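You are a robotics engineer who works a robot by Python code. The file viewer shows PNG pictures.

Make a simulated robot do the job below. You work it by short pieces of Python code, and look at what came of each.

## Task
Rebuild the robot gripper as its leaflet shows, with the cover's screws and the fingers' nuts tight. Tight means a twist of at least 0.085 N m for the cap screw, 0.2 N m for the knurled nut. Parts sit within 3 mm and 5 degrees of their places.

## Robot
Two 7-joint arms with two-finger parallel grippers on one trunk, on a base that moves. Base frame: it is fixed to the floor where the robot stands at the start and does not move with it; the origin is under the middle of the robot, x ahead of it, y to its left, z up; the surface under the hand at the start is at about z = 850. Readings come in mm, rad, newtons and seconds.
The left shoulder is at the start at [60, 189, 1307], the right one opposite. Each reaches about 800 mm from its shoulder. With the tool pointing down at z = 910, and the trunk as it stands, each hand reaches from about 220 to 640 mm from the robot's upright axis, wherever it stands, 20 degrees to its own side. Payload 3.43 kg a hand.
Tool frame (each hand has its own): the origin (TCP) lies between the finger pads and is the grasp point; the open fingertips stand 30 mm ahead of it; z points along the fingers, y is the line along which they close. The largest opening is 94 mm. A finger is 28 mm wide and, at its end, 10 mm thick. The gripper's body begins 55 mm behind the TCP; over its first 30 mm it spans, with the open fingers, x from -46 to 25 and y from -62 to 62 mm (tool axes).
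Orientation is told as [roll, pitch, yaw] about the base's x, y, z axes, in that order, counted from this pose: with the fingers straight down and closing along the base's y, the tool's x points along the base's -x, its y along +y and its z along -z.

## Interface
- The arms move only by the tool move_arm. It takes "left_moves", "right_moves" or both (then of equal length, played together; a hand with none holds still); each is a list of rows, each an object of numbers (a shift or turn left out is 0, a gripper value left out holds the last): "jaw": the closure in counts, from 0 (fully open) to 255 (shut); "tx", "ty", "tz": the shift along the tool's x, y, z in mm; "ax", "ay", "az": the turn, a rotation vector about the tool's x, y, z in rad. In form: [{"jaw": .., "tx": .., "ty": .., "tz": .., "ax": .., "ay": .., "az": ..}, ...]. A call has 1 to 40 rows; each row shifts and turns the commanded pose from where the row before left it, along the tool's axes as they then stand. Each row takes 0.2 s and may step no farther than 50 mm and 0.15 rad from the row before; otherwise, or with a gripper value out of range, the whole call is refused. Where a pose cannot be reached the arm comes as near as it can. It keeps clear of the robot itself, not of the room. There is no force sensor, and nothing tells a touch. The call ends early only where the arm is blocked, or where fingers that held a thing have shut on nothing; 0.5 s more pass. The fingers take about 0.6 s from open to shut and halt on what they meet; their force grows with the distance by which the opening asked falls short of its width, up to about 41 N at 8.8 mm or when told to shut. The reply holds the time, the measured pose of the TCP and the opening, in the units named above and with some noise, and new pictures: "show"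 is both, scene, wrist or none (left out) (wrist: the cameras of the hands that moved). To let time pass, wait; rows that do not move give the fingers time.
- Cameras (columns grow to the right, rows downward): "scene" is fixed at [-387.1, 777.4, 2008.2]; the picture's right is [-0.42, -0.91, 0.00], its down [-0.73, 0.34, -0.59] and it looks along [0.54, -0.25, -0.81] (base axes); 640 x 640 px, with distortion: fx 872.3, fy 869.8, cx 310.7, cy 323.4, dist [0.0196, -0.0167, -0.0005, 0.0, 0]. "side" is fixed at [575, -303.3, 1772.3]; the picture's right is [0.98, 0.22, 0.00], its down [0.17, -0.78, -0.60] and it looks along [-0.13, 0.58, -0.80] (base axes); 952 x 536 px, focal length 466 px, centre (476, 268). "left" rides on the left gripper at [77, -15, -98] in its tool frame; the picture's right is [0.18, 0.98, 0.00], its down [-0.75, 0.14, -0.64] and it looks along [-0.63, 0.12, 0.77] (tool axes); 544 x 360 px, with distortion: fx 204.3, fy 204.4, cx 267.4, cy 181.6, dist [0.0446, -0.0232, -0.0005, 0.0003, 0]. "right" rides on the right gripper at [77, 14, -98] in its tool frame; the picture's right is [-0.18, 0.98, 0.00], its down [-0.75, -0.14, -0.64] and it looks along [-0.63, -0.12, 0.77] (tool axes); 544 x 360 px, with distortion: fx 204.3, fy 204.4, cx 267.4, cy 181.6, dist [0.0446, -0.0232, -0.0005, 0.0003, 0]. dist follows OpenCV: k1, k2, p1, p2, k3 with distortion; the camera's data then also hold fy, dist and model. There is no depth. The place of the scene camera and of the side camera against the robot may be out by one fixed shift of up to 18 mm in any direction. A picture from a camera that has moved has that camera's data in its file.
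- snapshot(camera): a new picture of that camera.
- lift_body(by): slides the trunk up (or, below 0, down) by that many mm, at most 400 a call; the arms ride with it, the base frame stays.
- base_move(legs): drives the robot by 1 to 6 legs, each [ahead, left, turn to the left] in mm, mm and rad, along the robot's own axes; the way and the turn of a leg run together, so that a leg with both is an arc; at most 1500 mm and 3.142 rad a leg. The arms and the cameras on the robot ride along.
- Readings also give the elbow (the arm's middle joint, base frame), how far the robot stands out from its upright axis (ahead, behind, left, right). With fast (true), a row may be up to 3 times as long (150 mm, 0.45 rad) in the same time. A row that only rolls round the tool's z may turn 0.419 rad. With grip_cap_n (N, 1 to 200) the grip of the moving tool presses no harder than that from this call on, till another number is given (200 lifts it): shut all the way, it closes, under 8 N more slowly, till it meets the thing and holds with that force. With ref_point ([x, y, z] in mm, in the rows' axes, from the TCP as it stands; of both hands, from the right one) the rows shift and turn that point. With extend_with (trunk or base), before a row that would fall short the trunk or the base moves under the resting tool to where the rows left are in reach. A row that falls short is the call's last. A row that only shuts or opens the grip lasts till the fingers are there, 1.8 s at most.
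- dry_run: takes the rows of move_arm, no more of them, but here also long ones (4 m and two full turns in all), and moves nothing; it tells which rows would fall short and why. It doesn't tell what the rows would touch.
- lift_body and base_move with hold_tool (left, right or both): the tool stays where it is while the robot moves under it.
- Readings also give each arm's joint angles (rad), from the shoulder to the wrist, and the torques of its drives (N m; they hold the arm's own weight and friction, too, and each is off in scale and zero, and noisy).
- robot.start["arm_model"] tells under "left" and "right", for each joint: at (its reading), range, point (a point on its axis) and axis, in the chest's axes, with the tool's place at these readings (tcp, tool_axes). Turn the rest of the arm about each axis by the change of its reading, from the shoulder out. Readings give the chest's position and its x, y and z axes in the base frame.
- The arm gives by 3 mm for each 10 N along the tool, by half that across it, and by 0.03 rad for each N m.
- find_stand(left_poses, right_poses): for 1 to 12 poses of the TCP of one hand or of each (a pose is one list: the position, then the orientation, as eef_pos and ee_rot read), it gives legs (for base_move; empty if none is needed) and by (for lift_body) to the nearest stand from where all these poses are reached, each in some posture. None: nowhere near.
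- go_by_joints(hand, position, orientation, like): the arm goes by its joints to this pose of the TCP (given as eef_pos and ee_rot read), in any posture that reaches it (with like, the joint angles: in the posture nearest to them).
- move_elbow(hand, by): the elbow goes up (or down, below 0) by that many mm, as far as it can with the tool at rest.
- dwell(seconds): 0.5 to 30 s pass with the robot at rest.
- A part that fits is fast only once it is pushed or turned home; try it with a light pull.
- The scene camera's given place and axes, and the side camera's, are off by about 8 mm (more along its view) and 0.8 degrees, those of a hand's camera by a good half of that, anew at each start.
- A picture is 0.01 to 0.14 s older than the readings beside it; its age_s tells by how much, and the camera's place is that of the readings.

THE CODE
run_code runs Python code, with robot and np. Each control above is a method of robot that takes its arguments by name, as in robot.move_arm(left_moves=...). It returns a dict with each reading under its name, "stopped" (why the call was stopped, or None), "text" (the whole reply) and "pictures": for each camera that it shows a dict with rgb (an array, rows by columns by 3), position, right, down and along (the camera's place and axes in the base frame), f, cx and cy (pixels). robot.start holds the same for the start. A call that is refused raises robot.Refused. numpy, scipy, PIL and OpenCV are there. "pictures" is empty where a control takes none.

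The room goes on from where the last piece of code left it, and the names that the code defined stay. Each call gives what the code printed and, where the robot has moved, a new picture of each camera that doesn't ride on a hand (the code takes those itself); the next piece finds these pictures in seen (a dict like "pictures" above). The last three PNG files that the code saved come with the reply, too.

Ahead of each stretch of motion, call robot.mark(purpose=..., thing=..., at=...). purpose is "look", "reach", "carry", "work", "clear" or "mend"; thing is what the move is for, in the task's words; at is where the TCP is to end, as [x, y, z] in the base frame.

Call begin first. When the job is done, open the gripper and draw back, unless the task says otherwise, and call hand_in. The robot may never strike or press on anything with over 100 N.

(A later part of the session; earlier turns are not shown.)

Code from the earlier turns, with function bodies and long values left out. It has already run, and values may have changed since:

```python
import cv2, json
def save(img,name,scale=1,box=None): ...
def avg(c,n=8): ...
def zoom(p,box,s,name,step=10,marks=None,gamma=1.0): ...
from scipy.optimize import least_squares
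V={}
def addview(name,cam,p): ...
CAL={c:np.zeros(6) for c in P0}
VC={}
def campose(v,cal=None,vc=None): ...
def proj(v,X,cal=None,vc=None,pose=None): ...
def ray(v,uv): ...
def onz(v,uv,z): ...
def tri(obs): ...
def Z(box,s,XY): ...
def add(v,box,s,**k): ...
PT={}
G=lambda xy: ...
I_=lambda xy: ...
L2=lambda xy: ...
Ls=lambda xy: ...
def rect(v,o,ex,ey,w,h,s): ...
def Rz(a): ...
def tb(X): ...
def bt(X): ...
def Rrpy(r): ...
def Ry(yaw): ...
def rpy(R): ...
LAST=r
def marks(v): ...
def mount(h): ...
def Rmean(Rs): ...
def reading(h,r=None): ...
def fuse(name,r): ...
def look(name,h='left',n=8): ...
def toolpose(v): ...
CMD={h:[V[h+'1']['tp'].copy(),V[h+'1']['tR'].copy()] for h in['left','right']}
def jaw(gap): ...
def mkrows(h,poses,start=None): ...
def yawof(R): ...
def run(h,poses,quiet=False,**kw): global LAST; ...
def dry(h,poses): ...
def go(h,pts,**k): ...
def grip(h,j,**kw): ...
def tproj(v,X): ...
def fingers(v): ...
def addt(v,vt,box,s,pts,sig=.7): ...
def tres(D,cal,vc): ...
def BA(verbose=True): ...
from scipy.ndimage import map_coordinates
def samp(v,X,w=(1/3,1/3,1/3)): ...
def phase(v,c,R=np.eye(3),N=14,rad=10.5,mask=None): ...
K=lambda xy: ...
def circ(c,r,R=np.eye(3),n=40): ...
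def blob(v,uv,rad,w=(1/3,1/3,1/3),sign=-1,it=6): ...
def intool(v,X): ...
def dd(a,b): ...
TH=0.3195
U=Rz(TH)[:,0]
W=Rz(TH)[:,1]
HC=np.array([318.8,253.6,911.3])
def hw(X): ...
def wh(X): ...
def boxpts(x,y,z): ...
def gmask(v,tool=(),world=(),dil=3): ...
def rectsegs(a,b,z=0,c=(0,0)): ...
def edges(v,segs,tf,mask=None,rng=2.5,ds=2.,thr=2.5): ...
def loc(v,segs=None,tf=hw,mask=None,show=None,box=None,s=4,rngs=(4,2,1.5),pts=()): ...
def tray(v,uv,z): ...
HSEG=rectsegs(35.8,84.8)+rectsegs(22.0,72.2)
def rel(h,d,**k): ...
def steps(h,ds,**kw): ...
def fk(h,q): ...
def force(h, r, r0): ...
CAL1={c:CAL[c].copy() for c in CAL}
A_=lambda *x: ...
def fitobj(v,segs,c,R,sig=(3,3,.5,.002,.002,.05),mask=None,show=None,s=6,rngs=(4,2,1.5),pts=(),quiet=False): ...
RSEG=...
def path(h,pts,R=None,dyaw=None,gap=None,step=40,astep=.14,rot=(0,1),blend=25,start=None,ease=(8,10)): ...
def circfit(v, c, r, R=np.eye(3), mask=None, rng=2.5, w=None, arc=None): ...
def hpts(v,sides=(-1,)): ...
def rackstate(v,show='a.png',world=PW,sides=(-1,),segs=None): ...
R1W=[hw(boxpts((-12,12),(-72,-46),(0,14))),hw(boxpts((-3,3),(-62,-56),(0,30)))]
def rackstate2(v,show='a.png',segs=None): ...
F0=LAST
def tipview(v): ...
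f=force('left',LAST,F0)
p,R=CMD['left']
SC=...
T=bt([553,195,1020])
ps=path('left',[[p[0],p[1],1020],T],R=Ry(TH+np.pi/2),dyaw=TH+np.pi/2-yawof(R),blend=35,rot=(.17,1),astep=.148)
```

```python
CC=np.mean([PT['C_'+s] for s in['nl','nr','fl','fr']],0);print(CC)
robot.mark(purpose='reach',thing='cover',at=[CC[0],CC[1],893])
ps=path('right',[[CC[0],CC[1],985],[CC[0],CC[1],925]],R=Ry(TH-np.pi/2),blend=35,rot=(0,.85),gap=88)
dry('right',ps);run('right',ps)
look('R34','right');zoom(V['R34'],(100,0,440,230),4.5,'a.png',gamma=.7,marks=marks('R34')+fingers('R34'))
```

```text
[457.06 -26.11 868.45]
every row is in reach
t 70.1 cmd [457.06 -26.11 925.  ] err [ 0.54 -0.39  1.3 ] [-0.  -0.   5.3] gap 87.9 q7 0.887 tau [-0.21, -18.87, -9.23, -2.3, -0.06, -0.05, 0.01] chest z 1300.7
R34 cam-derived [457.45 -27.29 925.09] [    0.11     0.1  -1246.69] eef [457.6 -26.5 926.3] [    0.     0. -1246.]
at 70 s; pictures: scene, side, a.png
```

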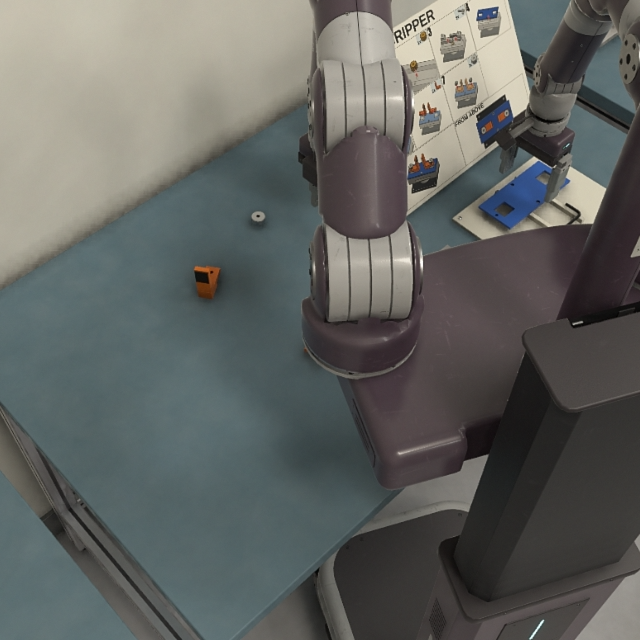

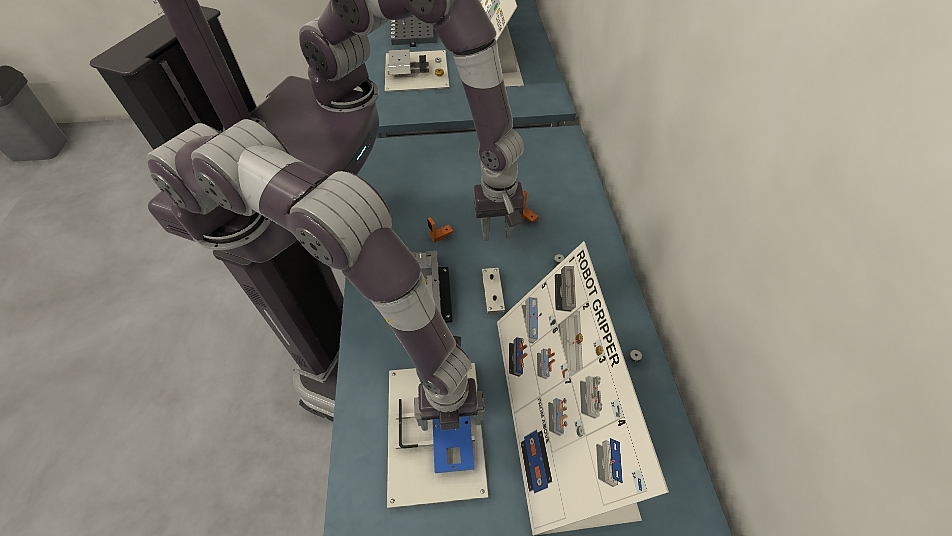

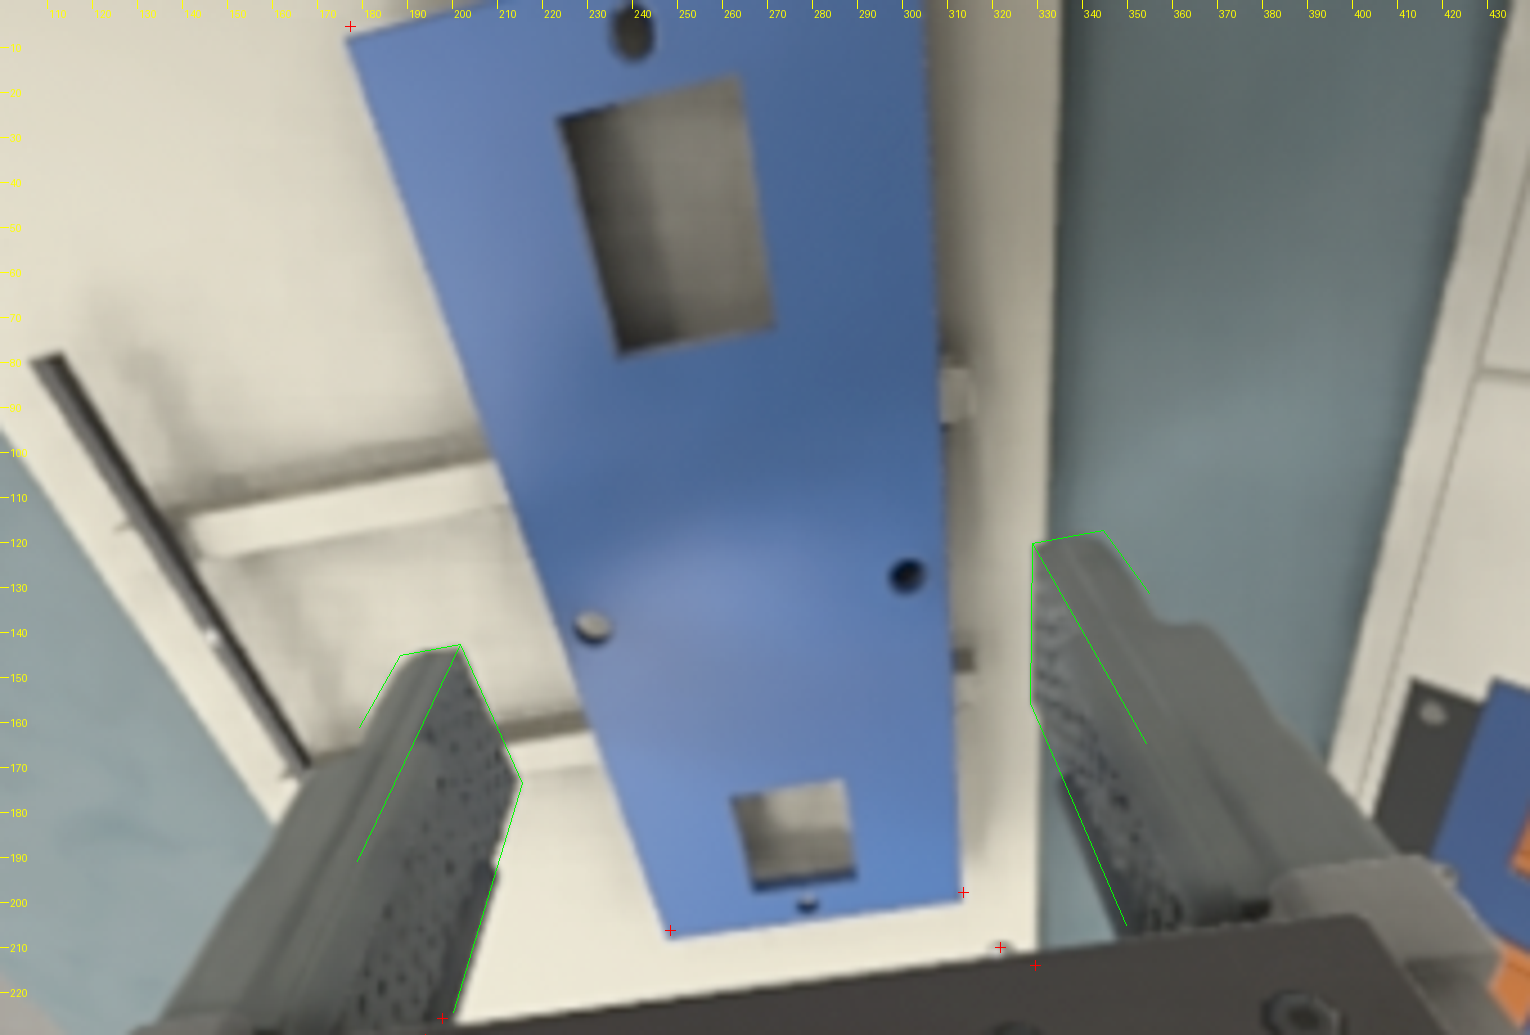

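```python
addt('R34','R34',(100,0),4.5,[((14,-1,0),(458,646)),((-14,-1,0),(521,783)),((14,1,0),(1034,543)),((-14,1,0),(1032,703))])
add('R34',(100,0),4.5,C_nl=(345,39),C_nr=(668,940),C_fr=(963,900))
add('L33',(180,0),4,H_fl=(759,615),H_nl=(977,651),hole_f=(974,314),hole_n=(1186,364),S_fl=(304,381),S_nl=(434,406))
VCs=dict(VC);BA(['C_nl','C_nr','C_fr','C_fl','H_fl','H_nr']);CAL['left']=CAL1['left'].copy();CAL['scene']=CAL1['scene'].copy();CAL['side']=CAL1['side'].copy()
CSEG=rectsegs(35.8,84.8)+rectsegs(12.3,14.8,c=(0,57.6))+rectsegs(12.3,14.8,c=(0,-57.6))
CC,Ro=fitobj('R34',CSEG,CC,Rz(TH),sig=(3,3,1,.001,.001,.05),mask=gmask('R34',dil=1),show='a.png',s=5);print(CC,intool('R34',CC),np.arctan2(Ro[1,0],Ro[0,0]))
for x in([29,0,0],[-29,0,0],[0,-78.5,0]):
    u=circfit('R34',CC+Ro@x,3.,Ro,w=(-1,0,1));print((u[1]-CC)@Ro,u[2])
```

```text
scene [-12.31  19.05  17.09] [0.15 0.3  0.15] sd [2.48 3.02 1.45] [0.12 0.1  0.06]
side [ 0.22  4.68 10.74] [ 0.12 -0.48  0.06] sd [2.72 2.66 1.49] [0.14 0.14 0.1 ]
left [ 4.32  3.62 -2.94] [-0.31  0.09  0.15] sd [0.32 0.35 0.5 ] [0.1  0.08 0.07]
right [-0.64  0.87  0.22] [-0.1   0.33  0.3 ] sd [0.38 0.44 0.5 ] [0.14 0.11 0.09]
   left0 [ 0.31  0.31 -0.08] [-0.53  0.81  0.43]
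   right0 [ 0.12  0.29 -0.35] [-0.48  0.5  -0.23]
   left1 [ 0.26  0.11 -0.36] [-0.03 -0.06 -0.29]
   L2 [-0.49 -0.64 -0.06] [ 0.53 -0.41 -0.07]
   L3 [-0.1  -0.09 -0.01] [ 0.08 -0.09 -0.01]
   L5 [-0.27 -0.5   0.29] [ 0.41 -0.56 -0.09]
   L10 [0.13 0.07 0.05] [-0.13  0.21 -0.13]
   L33 [-0.1   0.15 -0.36] [0.06 0.02 0.18]
   R34 [ 0.13 -0.94  0.07] [ 0.88 -0.    0.3 ]
H_fl [326.02 345.21 911.51] sd [0.36 0.38 0.53] scene0:0.2 side0:0.2 left0:0.1 L5:0.1 L33:0.0
H_nr [311.09 161.53 911.51] sd [0.4  0.43 0.54] scene0:0.2 side0:0.2 right0:0.1 L5:0.1
C_nl [396.16  42.93 868.84] sd [0.48 0.46 0.69] side0:0.3 scene0:0.4 left0:0.4 right0:0.4 R34:0.1
C_fl [464.16  64.96 868.84] sd [0.57 0.56 0.69] side0:0.2 scene0:0.2 left0:0.2 right0:0.3
C_fr [517.37 -95.78 868.84] sd [0.65 0.7  0.69] side0:0.1 scene0:0.2 right0:0.3 R34:0.1
C_nr [ 449.36 -118.12  868.87] sd [0.6  0.73 0.69] side0:0.2 scene0:0.3 right0:0.4 R34:0.3
R34 obj d [-0.25  0.05  1.78] [-3.18  0.22 -1.57] | seg res 0:0.07(111) 1:-0.37(8) 2:-0.07(103) 4:-0.61(22) 5:0.09(18) 6:0.07(22) 7:-0.55(10) 8:-0.02(4) 9:-0.15(18) 10:0.08(5)
[456.81 -26.06 870.23] [ 0.24 -0.7  54.74] 0.3179301436266
[28.79 -0.11 -0.  ] 2.979331422432062
[-28.92   0.47  -0.  ] 2.9767718416924933
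[ -0.3  -78.11  -0.  ] 2.1735988358019105
at 70 s; pictures: a.png
```

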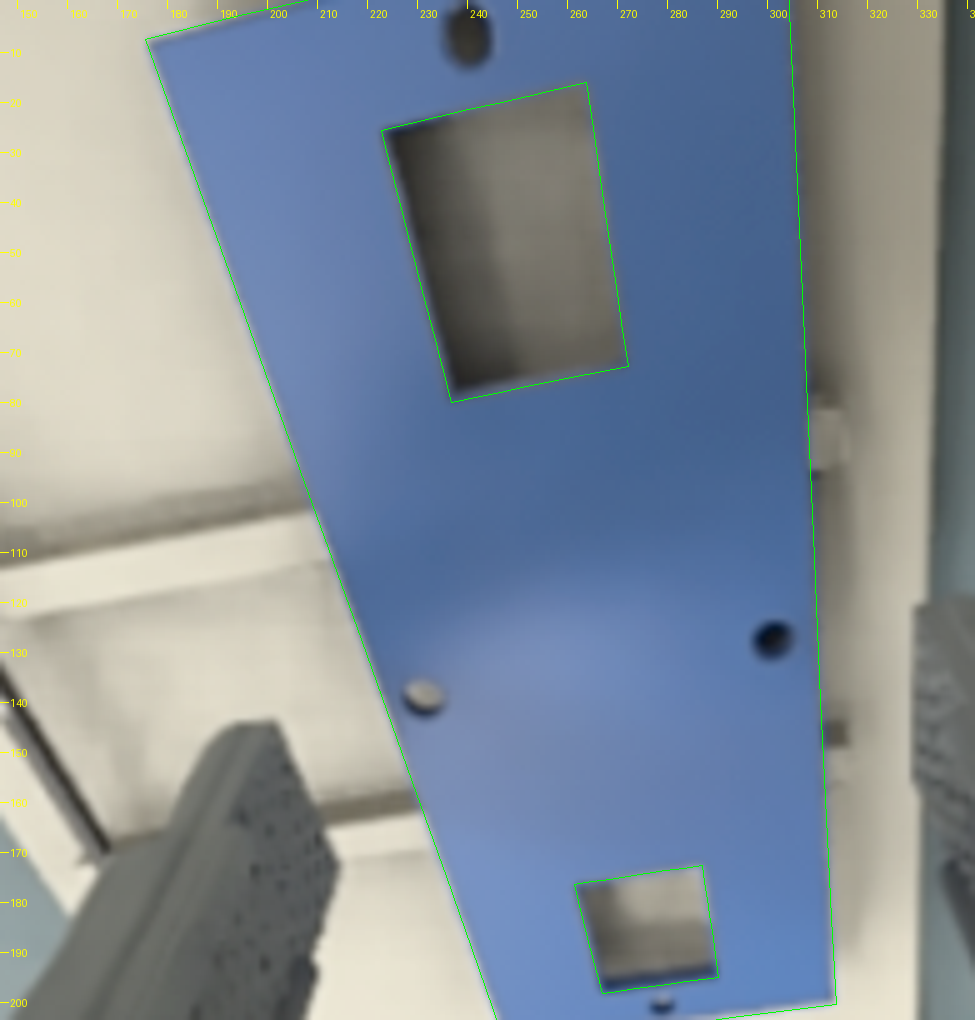

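```python
def gray(v):
    q=dict(V[v]);g=(V[v]['rgb'].astype(float)@[.299,.587,.114]);q['rgb']=np.repeat(np.clip(g+.5,0,255).astype(np.uint8)[...,None],3,2);V[v+'g']=q
    if v in VC: VC[v+'g']=VC[v]
    return v+'g'
CC,Ro=fitobj(gray('R34'),CSEG,CC*[1,1,0]+[0,0,868.8],Rz(TH),sig=(3,3,1,.001,.001,.05),mask=gmask('R34',dil=1));print(CC,intool('R34',CC),np.arctan2(Ro[1,0],Ro[0,0]))
p,R=CMD['right'];x=intool('R34',CC*[1,1,0]+[0,0,869]);q=p+R@(x-[0,0,24.2])
go('right',[q+[0,0,15],q],R=Ry(TH-np.pi/2-.004),step=18,gap=82)
look('R35','right');c,Ro=fitobj(gray('R35'),CSEG,CC,Rz(TH),sig=(3,3,1,.001,.001,.05),mask=gmask('R35',dil=1));print(c,intool('R35',c),(toolpose('R35')[1].T@Ro)*1000)
zoom(V['R35'],(140,0,400,230),5,'a.png',gamma=.7)
look('S35','scene');zoom(V['S35'],(470,130,590,240),9,'b.png',gamma=.8)
```

```text
R34g obj d [ 0.12 -0.03  1.7 ] [-1.02  0.3  -1.54] | seg res 0:0.08(110) 1:-0.24(8) 2:-0.07(84) 4:-0.64(22) 5:0.23(11) 6:0.13(19) 7:-0.63(3) 8:0.06(4) 9:0.03(18) 10:-0.02(5)
[456.93 -26.1  870.5 ] [ 0.17 -0.6  54.47] 0.3179621737582581
t 71.2 cmd [456.44 -26.14 893.23] err [-1.84 -0.76  0.77] [ 2.23  2.83 -1.7 ] gap 82.0 q7 0.89 tau [-0.22, -19.13, -8.79, -1.85, -0.04, -0.08, -0.03] chest z 1300.7
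R35 cam-derived [454.33 -27.4  892.42] [   -3.19     4.26 -1256.73] eef [454.6 -26.9 894. ] [   -2.     3. -1257.]
R35g obj d [-0.92 -1.23 -0.25] [-2.58  0.57 -3.24] | seg res 0:0.12(85) 1:-0.39(11) 2:-0.14(43) 4:-0.87(22) 5:0.31(17) 6:0.23(21)
[456.01 -27.33 870.25] [-0.73  1.47 22.96] [[   2.32  999.98    5.9 ]
 [1000.     -2.31   -1.25]
 [  -1.24    5.9  -999.98]]
at 71 s; pictures: scene, side, a.png, b.png
```

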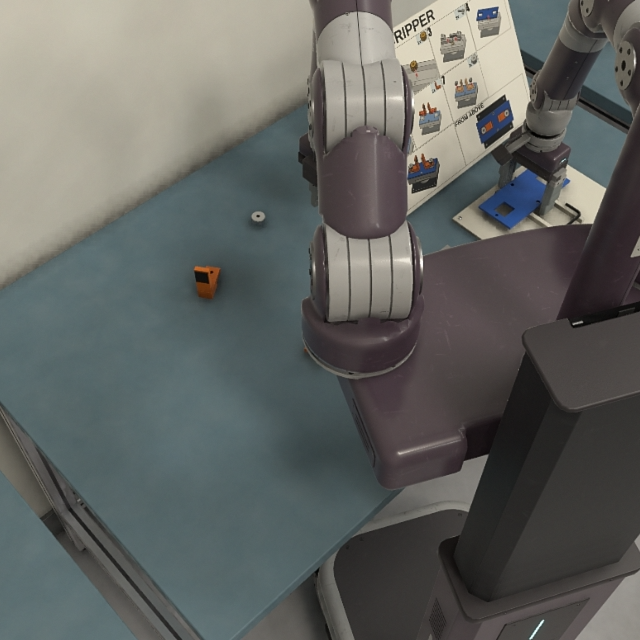

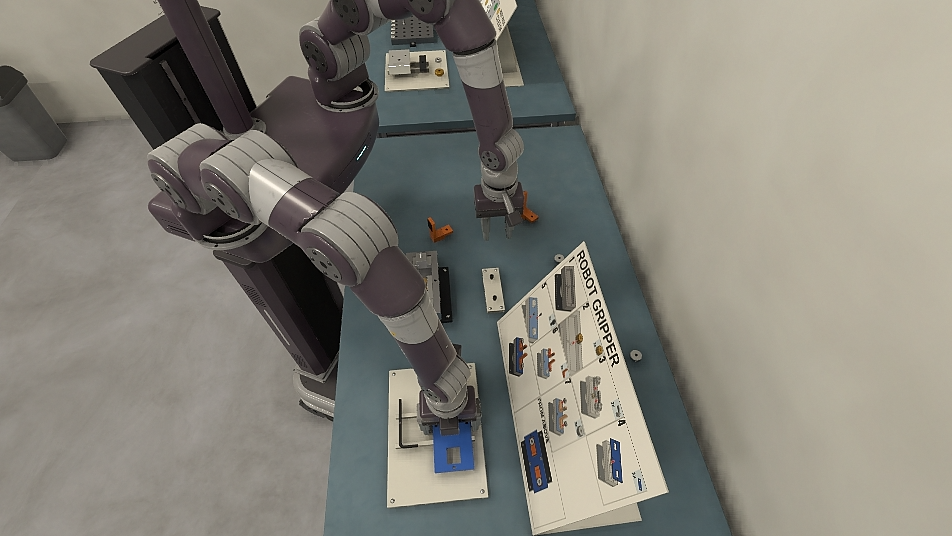

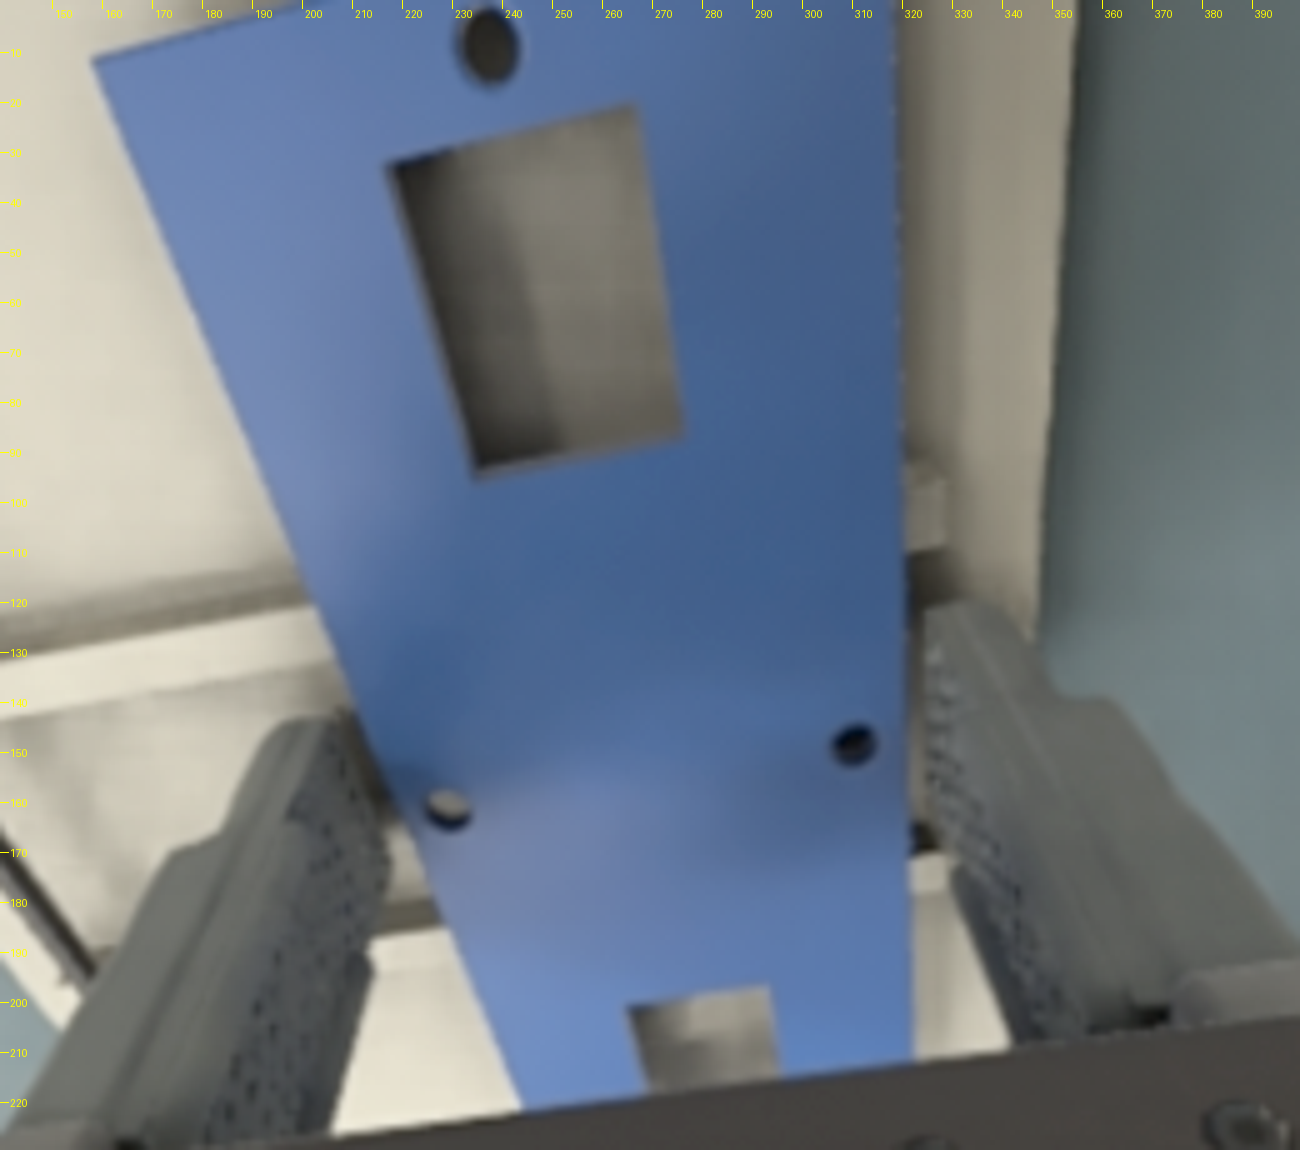

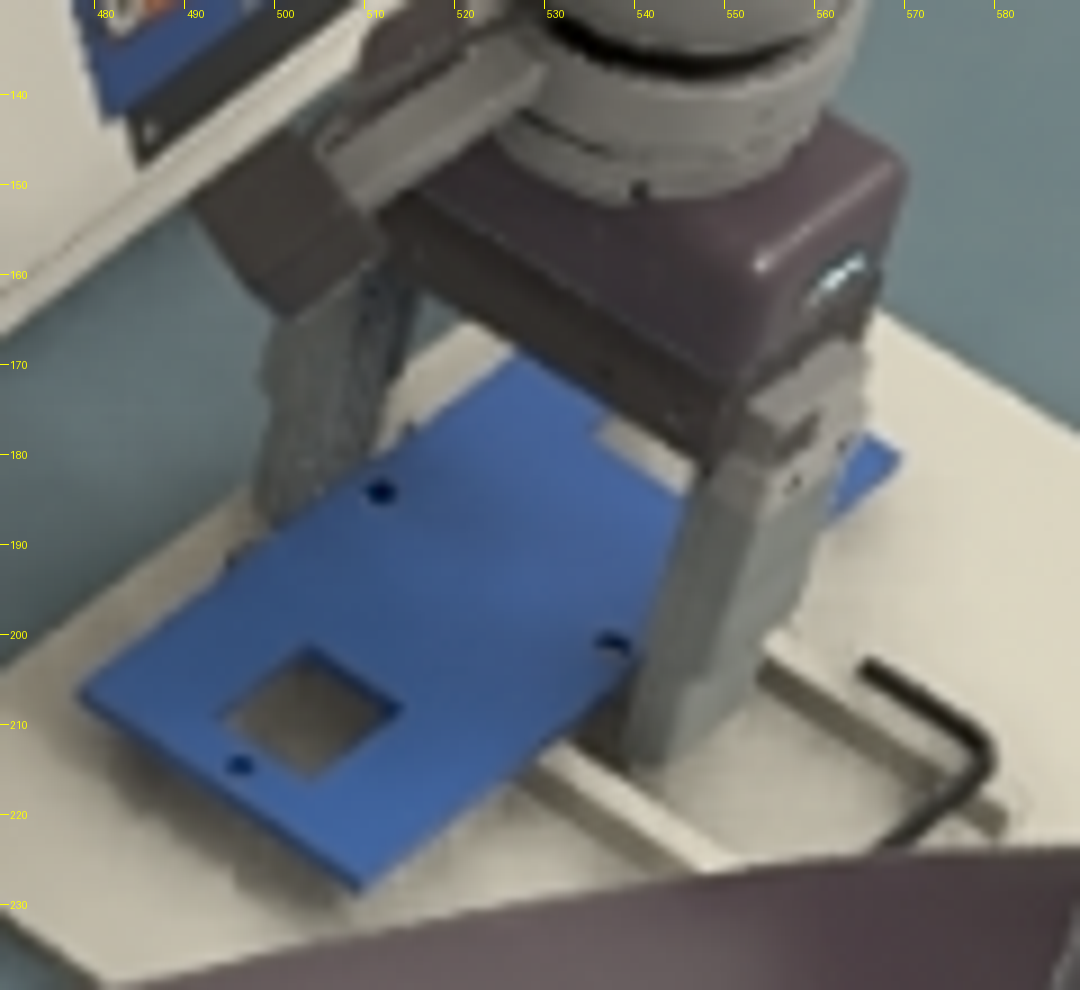

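```python
p,R=CMD['right'];p=p+U*1.2+[0,0,.5]
run('right',[(p,R,None),(p,R,255)],grip_cap_n=200)
look('R36','right')
robot.mark(purpose='carry',thing='cover',at=[HC[0],HC[1],939.5])
steps('right',[[0,0,2],[0,0,4],[0,0,6]])
look('R37','right')
for v in['R36','R37']:
    p,R=toolpose(v);c,Ro=fitobj(v,CSEG,p+R@[-.7,0,24],R@np.array([[0,1,0],[1,0,0],[0,0,-1.]]),sig=(3,3,1,.003,.003,.05),mask=gmask(v,dil=1));print(c,intool(v,c),(toolpose(v)[1].T@Ro).ravel()*1000)
zoom(V['R37'],(140,0,400,230),5,'a.png',gamma=.7,marks=fingers('R37'))
```

```text
t 72.0 cmd [457.57 -25.77 893.73] err [-0.57 -1.23  0.37] [2.54 1.88 0.3 ] gap 71.7 q7 0.89 tau [0.11, -20.03, -9.76, -2.27, 0.03, -0.04, -0.02] chest z 1300.7
R36 cam-derived [456.1  -26.42 895.14] [   -2.28     2.49 -1255.12] eef [457.  -27.  894.1] [   -1.     3. -1255.]
t 73.1 cmd [457.57 -25.77 905.73] err [-1.17 -0.33  1.87] [ 1.9   0.62 -0.7 ] gap 71.7 q7 0.89 tau [0.04, -19.49, -9.69, -2.19, -0.03, 0.04, -0.03] chest z 1300.7
R37 cam-derived [456.81 -27.74 906.22] [    1.13     2.14 -1253.95] eef [456.4 -26.1 907.6] [    0.     2. -1256.]
R36 obj d [0.05 0.32 0.56] [-8.75 12.66  5.04] | seg res 0:0.12(53) 1:-0.27(11) 2:0.01(46) 4:-0.68(22) 5:0.07(18) 6:-0.10(22) 7:-0.19(17)
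[456.75 -27.   871.18] [-0.41  0.14 23.44] [   4.96  999.98    4.43  999.88   -5.02   14.76   14.78    4.36 -999.88]
R37 obj d [-0.12  0.23  0.63] [-1.87  0.02  4.67] | seg res 0:0.02(54) 1:-0.26(12) 2:0.01(46) 4:0.19(22) 5:0.13(18) 6:0.17(22) 7:-0.37(6)
[456.7  -27.31 883.53] [-0.44 -0.05 23.38] [    4.67   999.99     1.77   999.99    -4.67     0.61     0.62     1.77 -1000.  ]
at 73 s; pictures: scene, side, a.png
```

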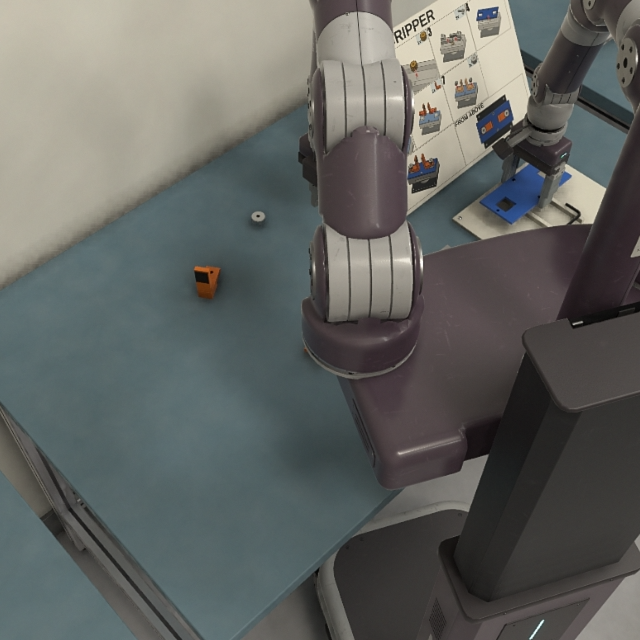

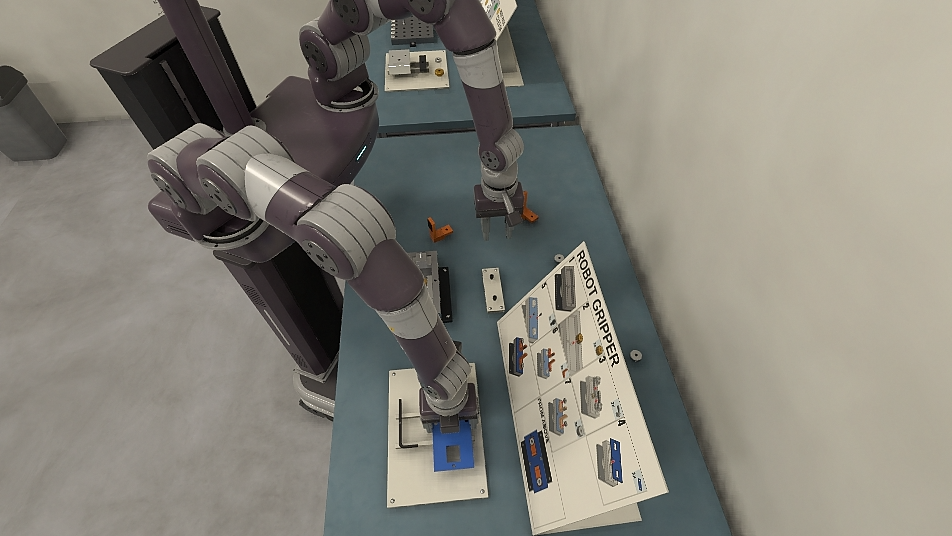

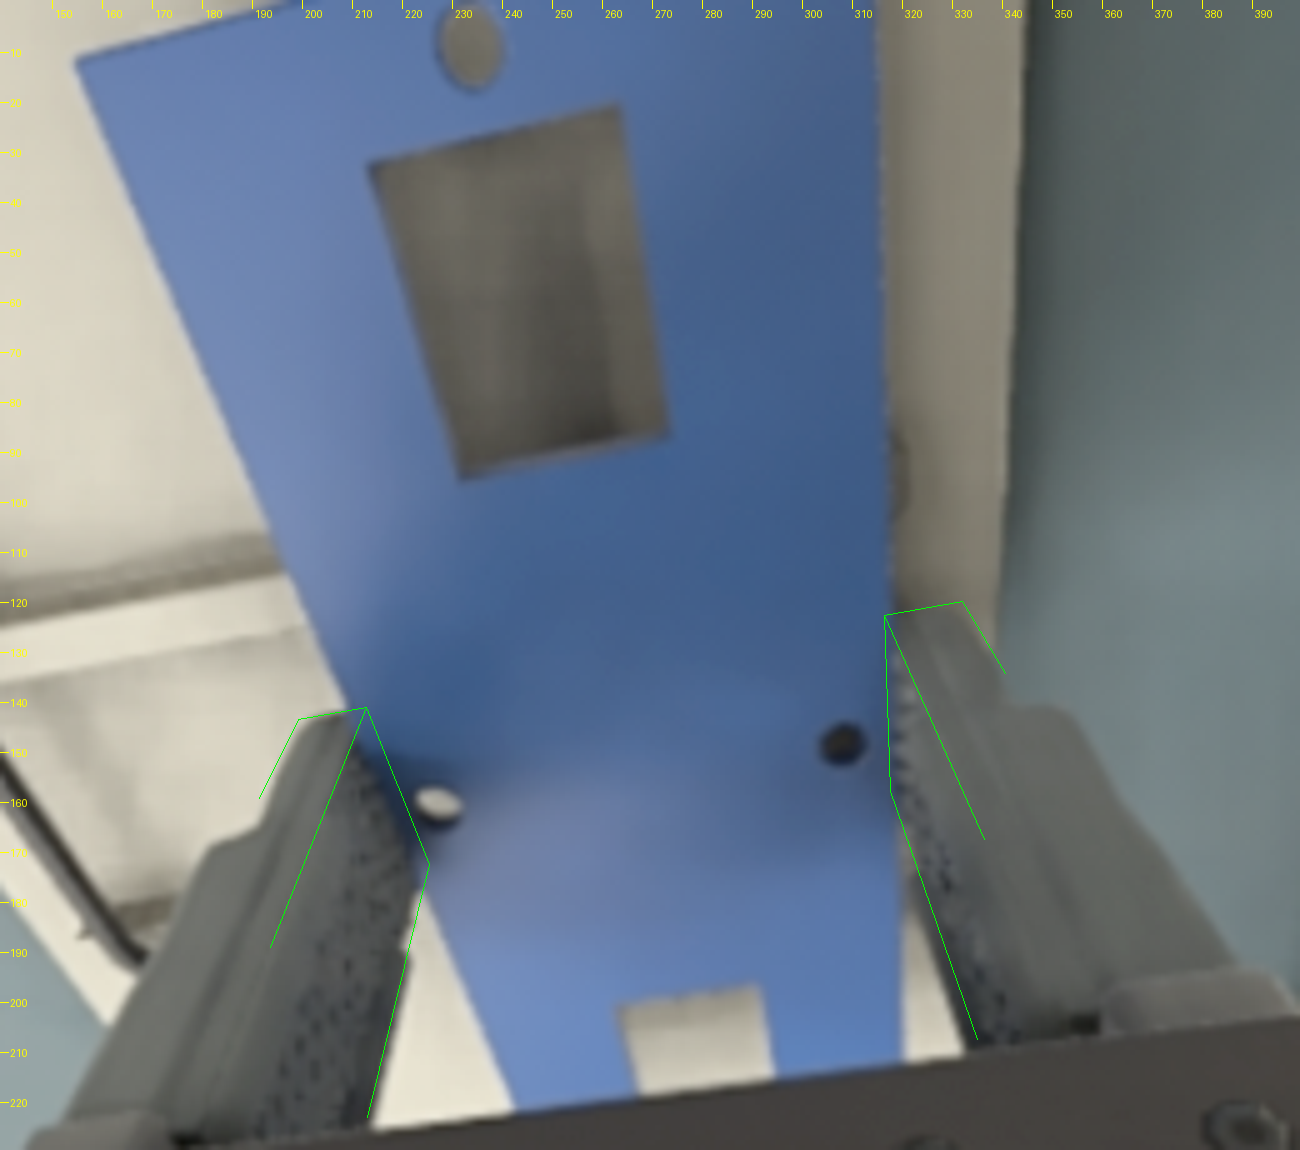

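```python
GC=(intool('R37',c),toolpose('R37')[1].T@Ro)
p=CMD['right'][0]
ps=path('right',[[p[0],p[1],990],hw([0,-170,88]),hw([0,.4,88]),hw([0,.4,47])],R=Ry(TH-np.pi/2-.004),blend=35,step=30,ease=(6,6))
dry('right',ps);run('right',ps);F0=LAST
look('R38','right');look('L38')
zoom(V['R38'],(140,0,400,230),5,'a.png',gamma=.7)
zoom(V['L38'],(330,0,544,200),6,'b.png',gamma=.7)
```

```text
every row is in reach
t 78.0 cmd [318.67 253.98 958.3 ] err [-1.57 -1.78  0.3 ] [ 1.59  1.57 -0.7 ] gap 71.7 q7 1.731 tau [-0.07, -14.9, -7.11, -0.41, -0.01, 0.0, -0.03] chest z 1302.7
R38 cam-derived [315.67 252.28 958.79] [    0.05     4.05 -1256.37] eef [317.1 252.2 958.6] [   -1.     2. -1256.]
L38 cam-derived [ 465.22  358.68 1019.93] [  -1.54   -0.64 1894.54] eef [ 464.4  359.5 1019.4] [  -3.   -0. 1895.]
at 78 s; pictures: scene, side, a.png, b.png
```

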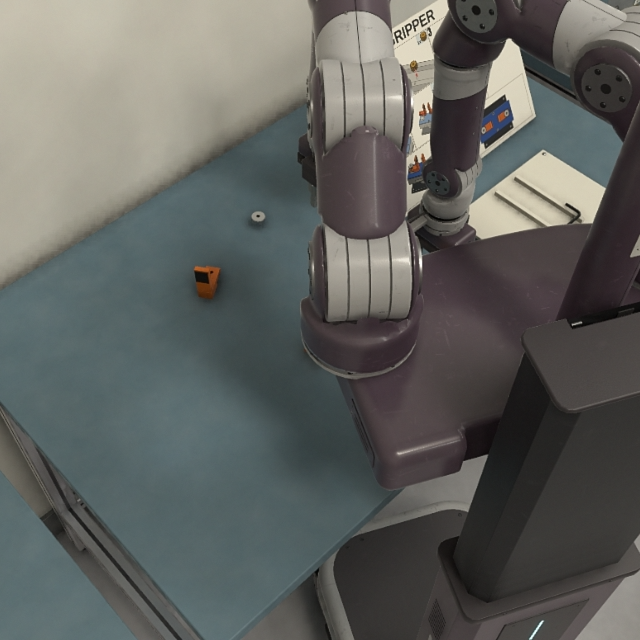

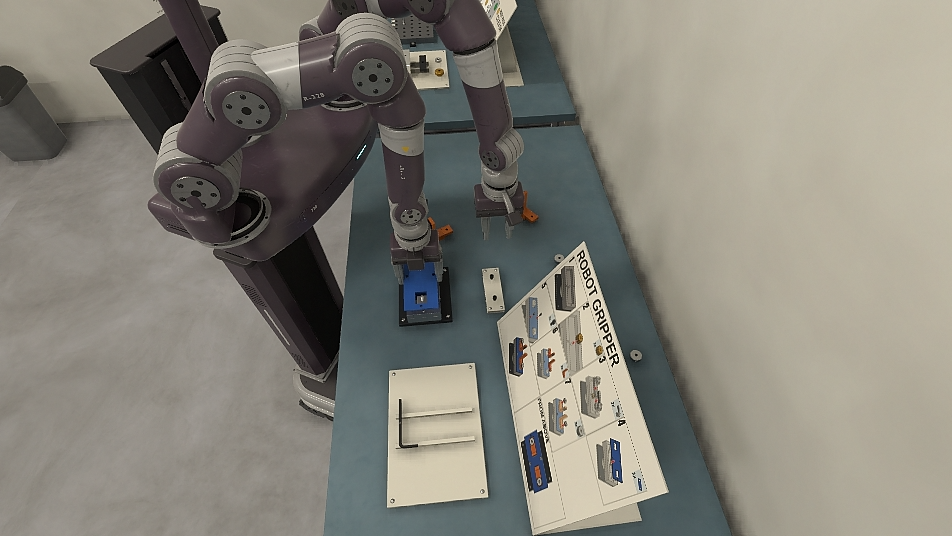

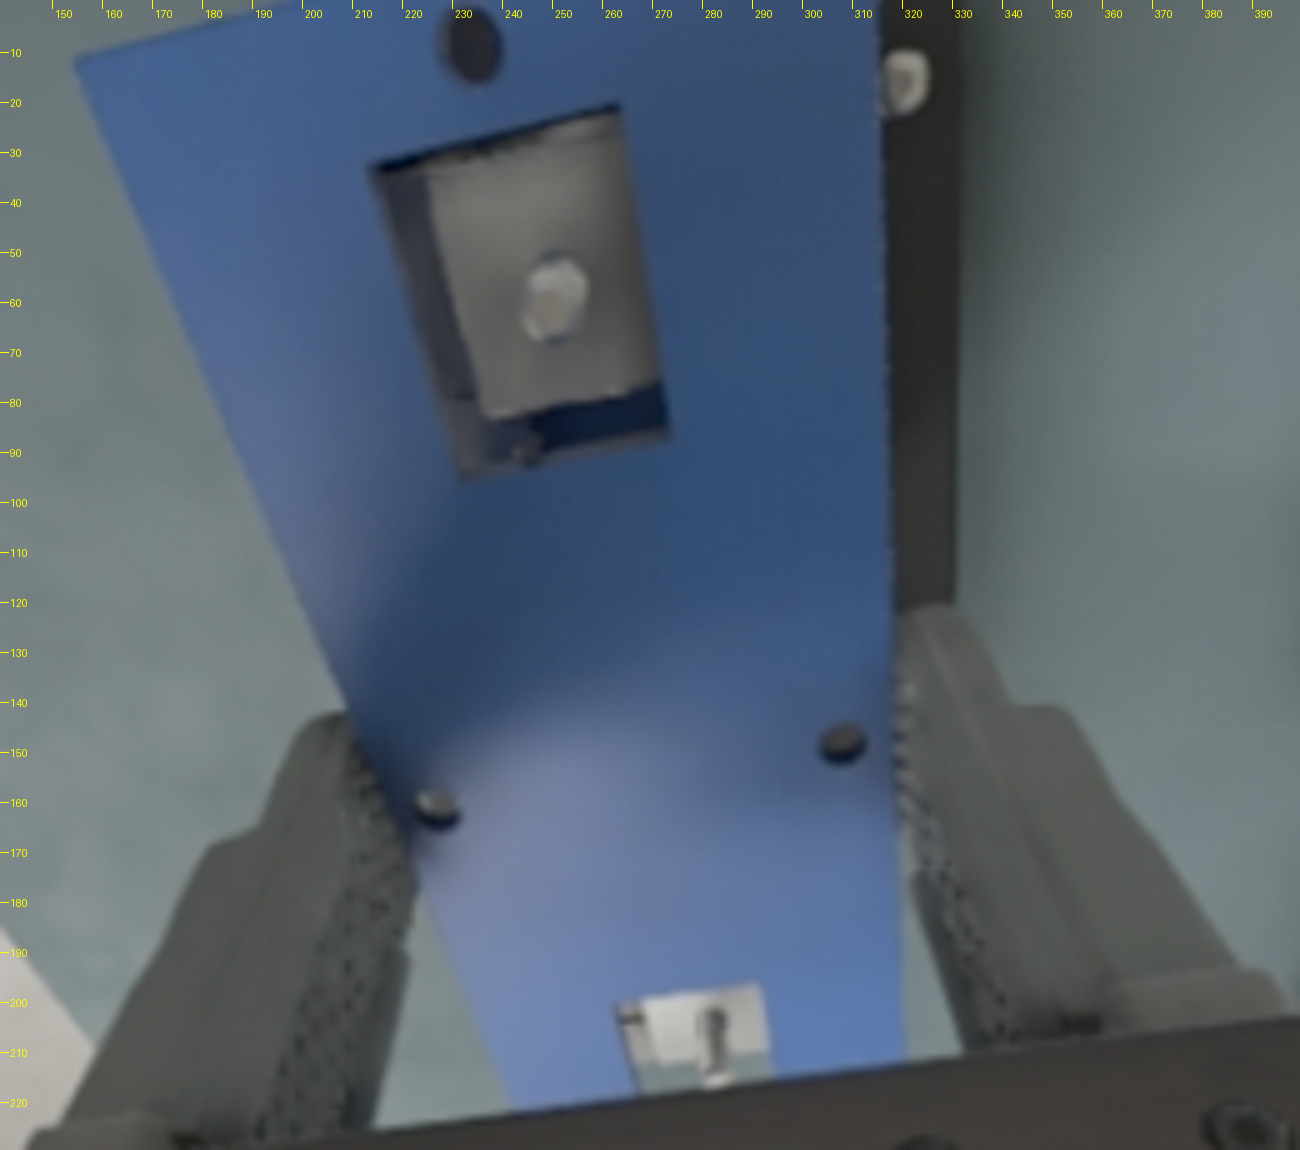

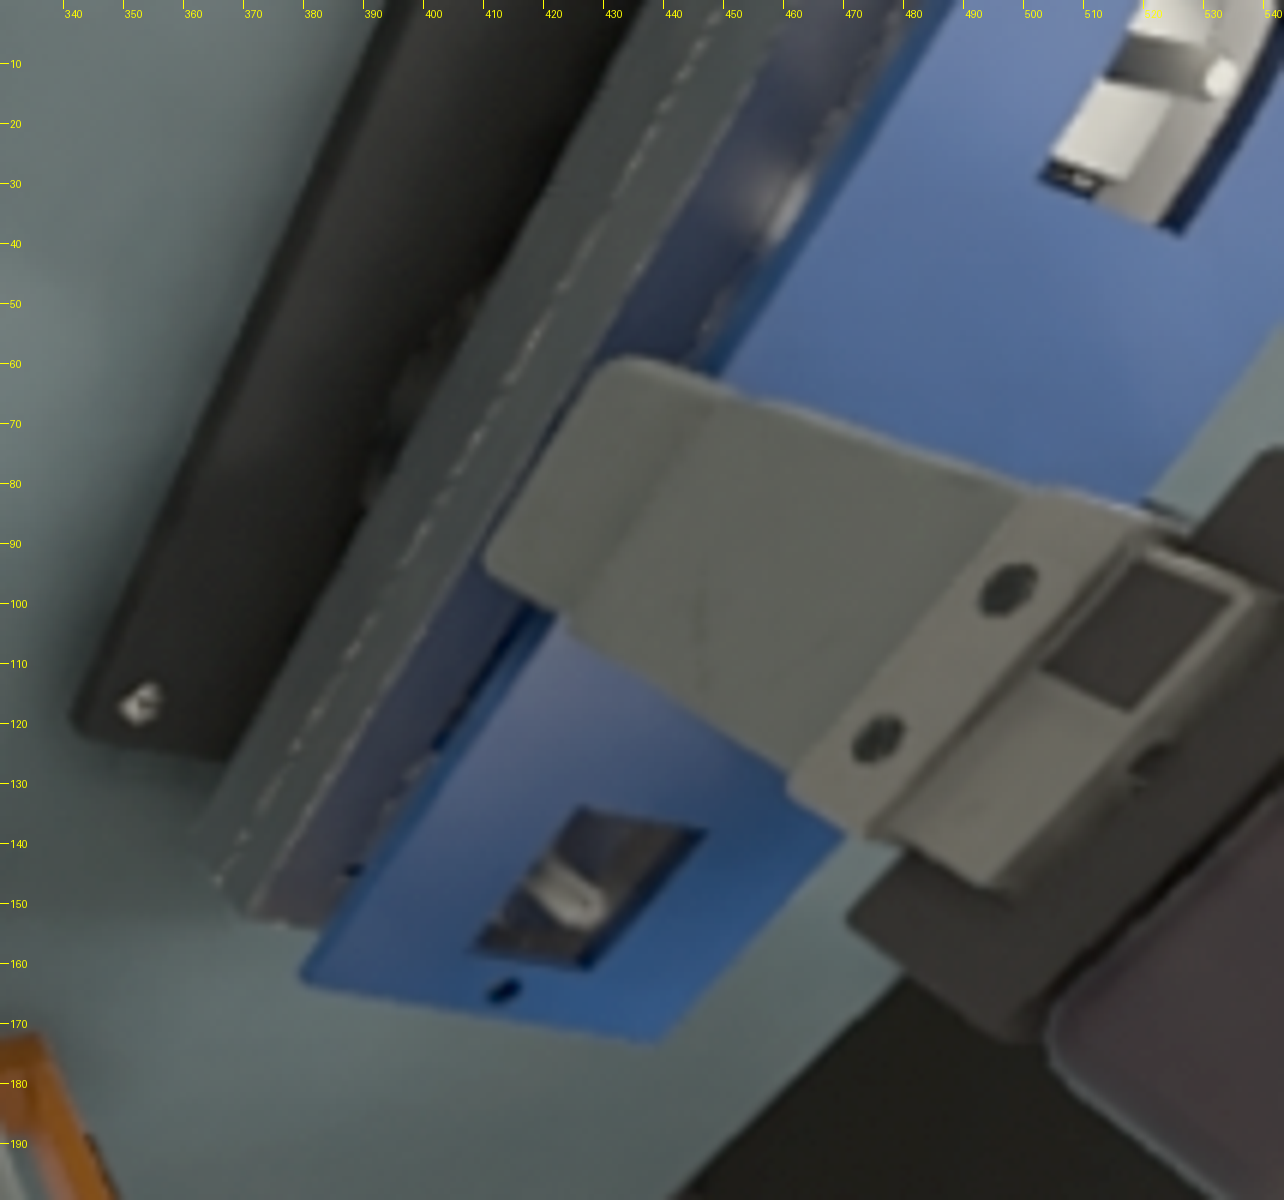

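```python
BOS=[hw(boxpts((-12,12),(s*47,s*72),(0,14))) for s in(-1,1)]+[hw(boxpts((-3,3),(s*56,s*62),(0,30))) for s in(-1,1)]
loc('L33',segs=HSEG[:4],mask=gmask('L33',world=BOS),pts=hpts('L33',(-1,1)))
x=circfit('L33',hw([0,-59,29.2]),2,w=(-1,-1,-1));print('stud1',wh(x[1]),x[2])
print('stud2',wh(onz('L33',Z((180,0),4,(982,608)),HC[2]+29.2)))
for s in(-1,1):
    c,Ro=fitobj('L33',RSEG[1:2]+RSEG[4:7],hw([0,s*59,-.8]),Rz(TH-s*np.pi/2),sig=(1,1,.05,.001,.001,.003),rngs=(2,1.5));print(s,wh(c))
def track(v,v0,Xs,half=6):
    # carry world points seen in v0 over to the nearly equal view v by patch alignment
    out=[];A=cv2.cvtColor(V[v0]['rgb'],cv2.COLOR_RGB2GRAY).astype(float);B=cv2.cvtColor(V[v]['rgb'],cv2.COLOR_RGB2GRAY).astype(float)
    from scipy.ndimage import spline_filter
    A=spline_filter(A);B=spline_filter(B)
    g=np.arange(-half,half+1.);gx,gy=np.meshgrid(g,g)
    for X in Xs:
        u0=proj(v0,X);a=map_coordinates(A,[u0[1]+gy,u0[0]+gx],prefilter=False);a=(a-a.mean())/a.std()
        def res(u):
            b=map_coordinates(B,[u[1]+gy,u[0]+gx],prefilter=False);return ((b-b.mean())/b.std()-a).ravel()
        s=least_squares(res,proj(v,X),diff_step=1e-4)
        if s.cost/a.size<.08: out.append((X,s.x))
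    return out
def locpts(v,pts):
    def res(e): return np.concatenate([e/[.6,.6,.6,.0012,.0012,.0012]]+[(proj(v,a,vc={v:e})-b)/.15 for a,b in pts])
    s=least_squares(res,np.zeros(6),x_scale=[1,1,1,.003,.003,.003],loss='soft_l1');VC[v]=s.x;print(v,s.x[:3],s.x[3:]*1000,s.fun[6:]*.15)
ST=[onz('L33',Z((180,0),4,xy),z) for xy,z in[((304,381),858.3),((434,406),858.3),((390,293),866),((648,488),855),((752,510),858),((622,692),864.5)]]
locpts('L38',track('L38','L33',ST))
def coverL(v,vr):
    p,R=toolpose(vr);g=V[vr]['gap']/2
    m=gmask(v,world=[p+boxpts((-15,15),(s*g,s*(g+18)),(-50,30))@R.T for s in(-1,1)]+[p+boxpts((-46,25),(-62,62),(-75,-40))@R.T]+BOS[2:])
    c,Ro=fitobj(v,CSEG+[(a-[0,0,4],b-[0,0,4]) for a,b in CSEG[2:3]][:0],p+R@GC[0],R@GC[1],sig=(2,2,.3,.002,.002,.01),mask=m,rngs=(2.5,1.5,1.2));print('  left cam: cover',wh(c),np.arctan2(Ro[1,0],Ro[0,0])-TH)
def bseg(v0):
    return rectsegs(11.7,11.9,13.7,(0,v0))
SV=[-59.1,59.0]
def coverR(v):
    m=np.ones(V[v]['rgb'].shape[:2],np.uint8)
    for s in(-1,1):
        w=np.ones_like(m)
        for dz in(0,-4):
            k=np.zeros_like(m);X=GC[0]+boxpts((-12.3,12.3),(s*42.8,s*72.4),(dz,))@GC[1].T;cv2.fillConvexPoly(k,cv2.convexHull(np.round(tproj(v,X)).astype(np.int32)),1);w&=k
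        m[cv2.erode(w,np.ones((5,5),np.uint8))>0]=0
    m[214:]=1
    p,R=loc(v,segs=bseg(SV[0])+bseg(SV[1]),mask=m,rngs=(2.5,1.5,1.2));c=p+R@GC[0];Ro=R@GC[1]
    print('  right cam: cover',wh(c),np.arctan2(Ro[1,0],Ro[0,0])-TH,'ends',wh(c+Ro@[0,78.5,-4]),wh(c+Ro@[0,-78.5,-4]))
    zoom(V[v],(190,0,330,230),6,'a.png',gamma=.7,marks=[proj(v,hw(np.linspace(a,b,8))) for a,b in bseg(SV[0])+bseg(SV[1])]+[proj(v,hw([0,s,29.2])) for s in SV])
coverR('R38');coverL('L38','R38')
```

```text
L33 vc [-0.49 -0.03 -0.4 ] [-0.12  0.91  0.26] | seg res 0:-0.07(64) 1:-0.01(35) 2:-0.04(69)
  true-cmd [ 0.95 -0.78 -0.36] [1.46 0.35 8.9 ] tcp in housing [171.33  53.33 108.34] yaw rel 1.579700987767033
stud1 [ -0.77 -59.08  29.2 ] 1.9427512152439381
stud2 [ 2.03 57.4  29.2 ]
L33 obj d [ 0.36 -0.1   0.  ] [0.08 0.03 1.72] | seg res 0:-0.10(5) 1:-0.06(17) 2:-0.01(14)
-1 [  0.31 -59.21  -0.8 ]
L33 obj d [ 1.14 -0.67 -0.01] [ 0.06  0.03 -1.85] | seg res 0:0.41(5) 1:-0.11(17) 2:-0.10(18) 3:0.07(16)
1 [ 0.87 58.   -0.81]
L38 [ 0.3  -0.05 -0.54] [-0.02  0.64  0.21] [ 0.06 -0.04 -0.07 -0.01 -0.05 -0.05  0.03  0.15 -0.03 -0.    0.13 -0.  ]
R38 vc [ 0.27 -0.55 -0.36] [ 0.26  0.33 -0.15] | seg res 0:0.03(8) 3:-0.02(7) 4:0.11(11) 7:0.36(1)
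  true-cmd [-2.07 -1.03  0.3 ] [ 3.    1.27 -0.56] tcp in housing [-2.29  0.07 47.3 ] yaw rel -1.5753545253260661
  right cam: cover [-2.34 -0.3  23.92] 0.00011807956482412507 ends [-2.36 78.21 20.04] [ -2.34 -78.79  19.8 ]
L38 obj d [-0.21 -0.07  0.  ] [ 0.01 -0.    0.12] | seg res 2:0.00(15)
  left cam: cover [-2.57 -0.29 23.92] 0.00023586727172697497
at 78 s; pictures: a.png
```

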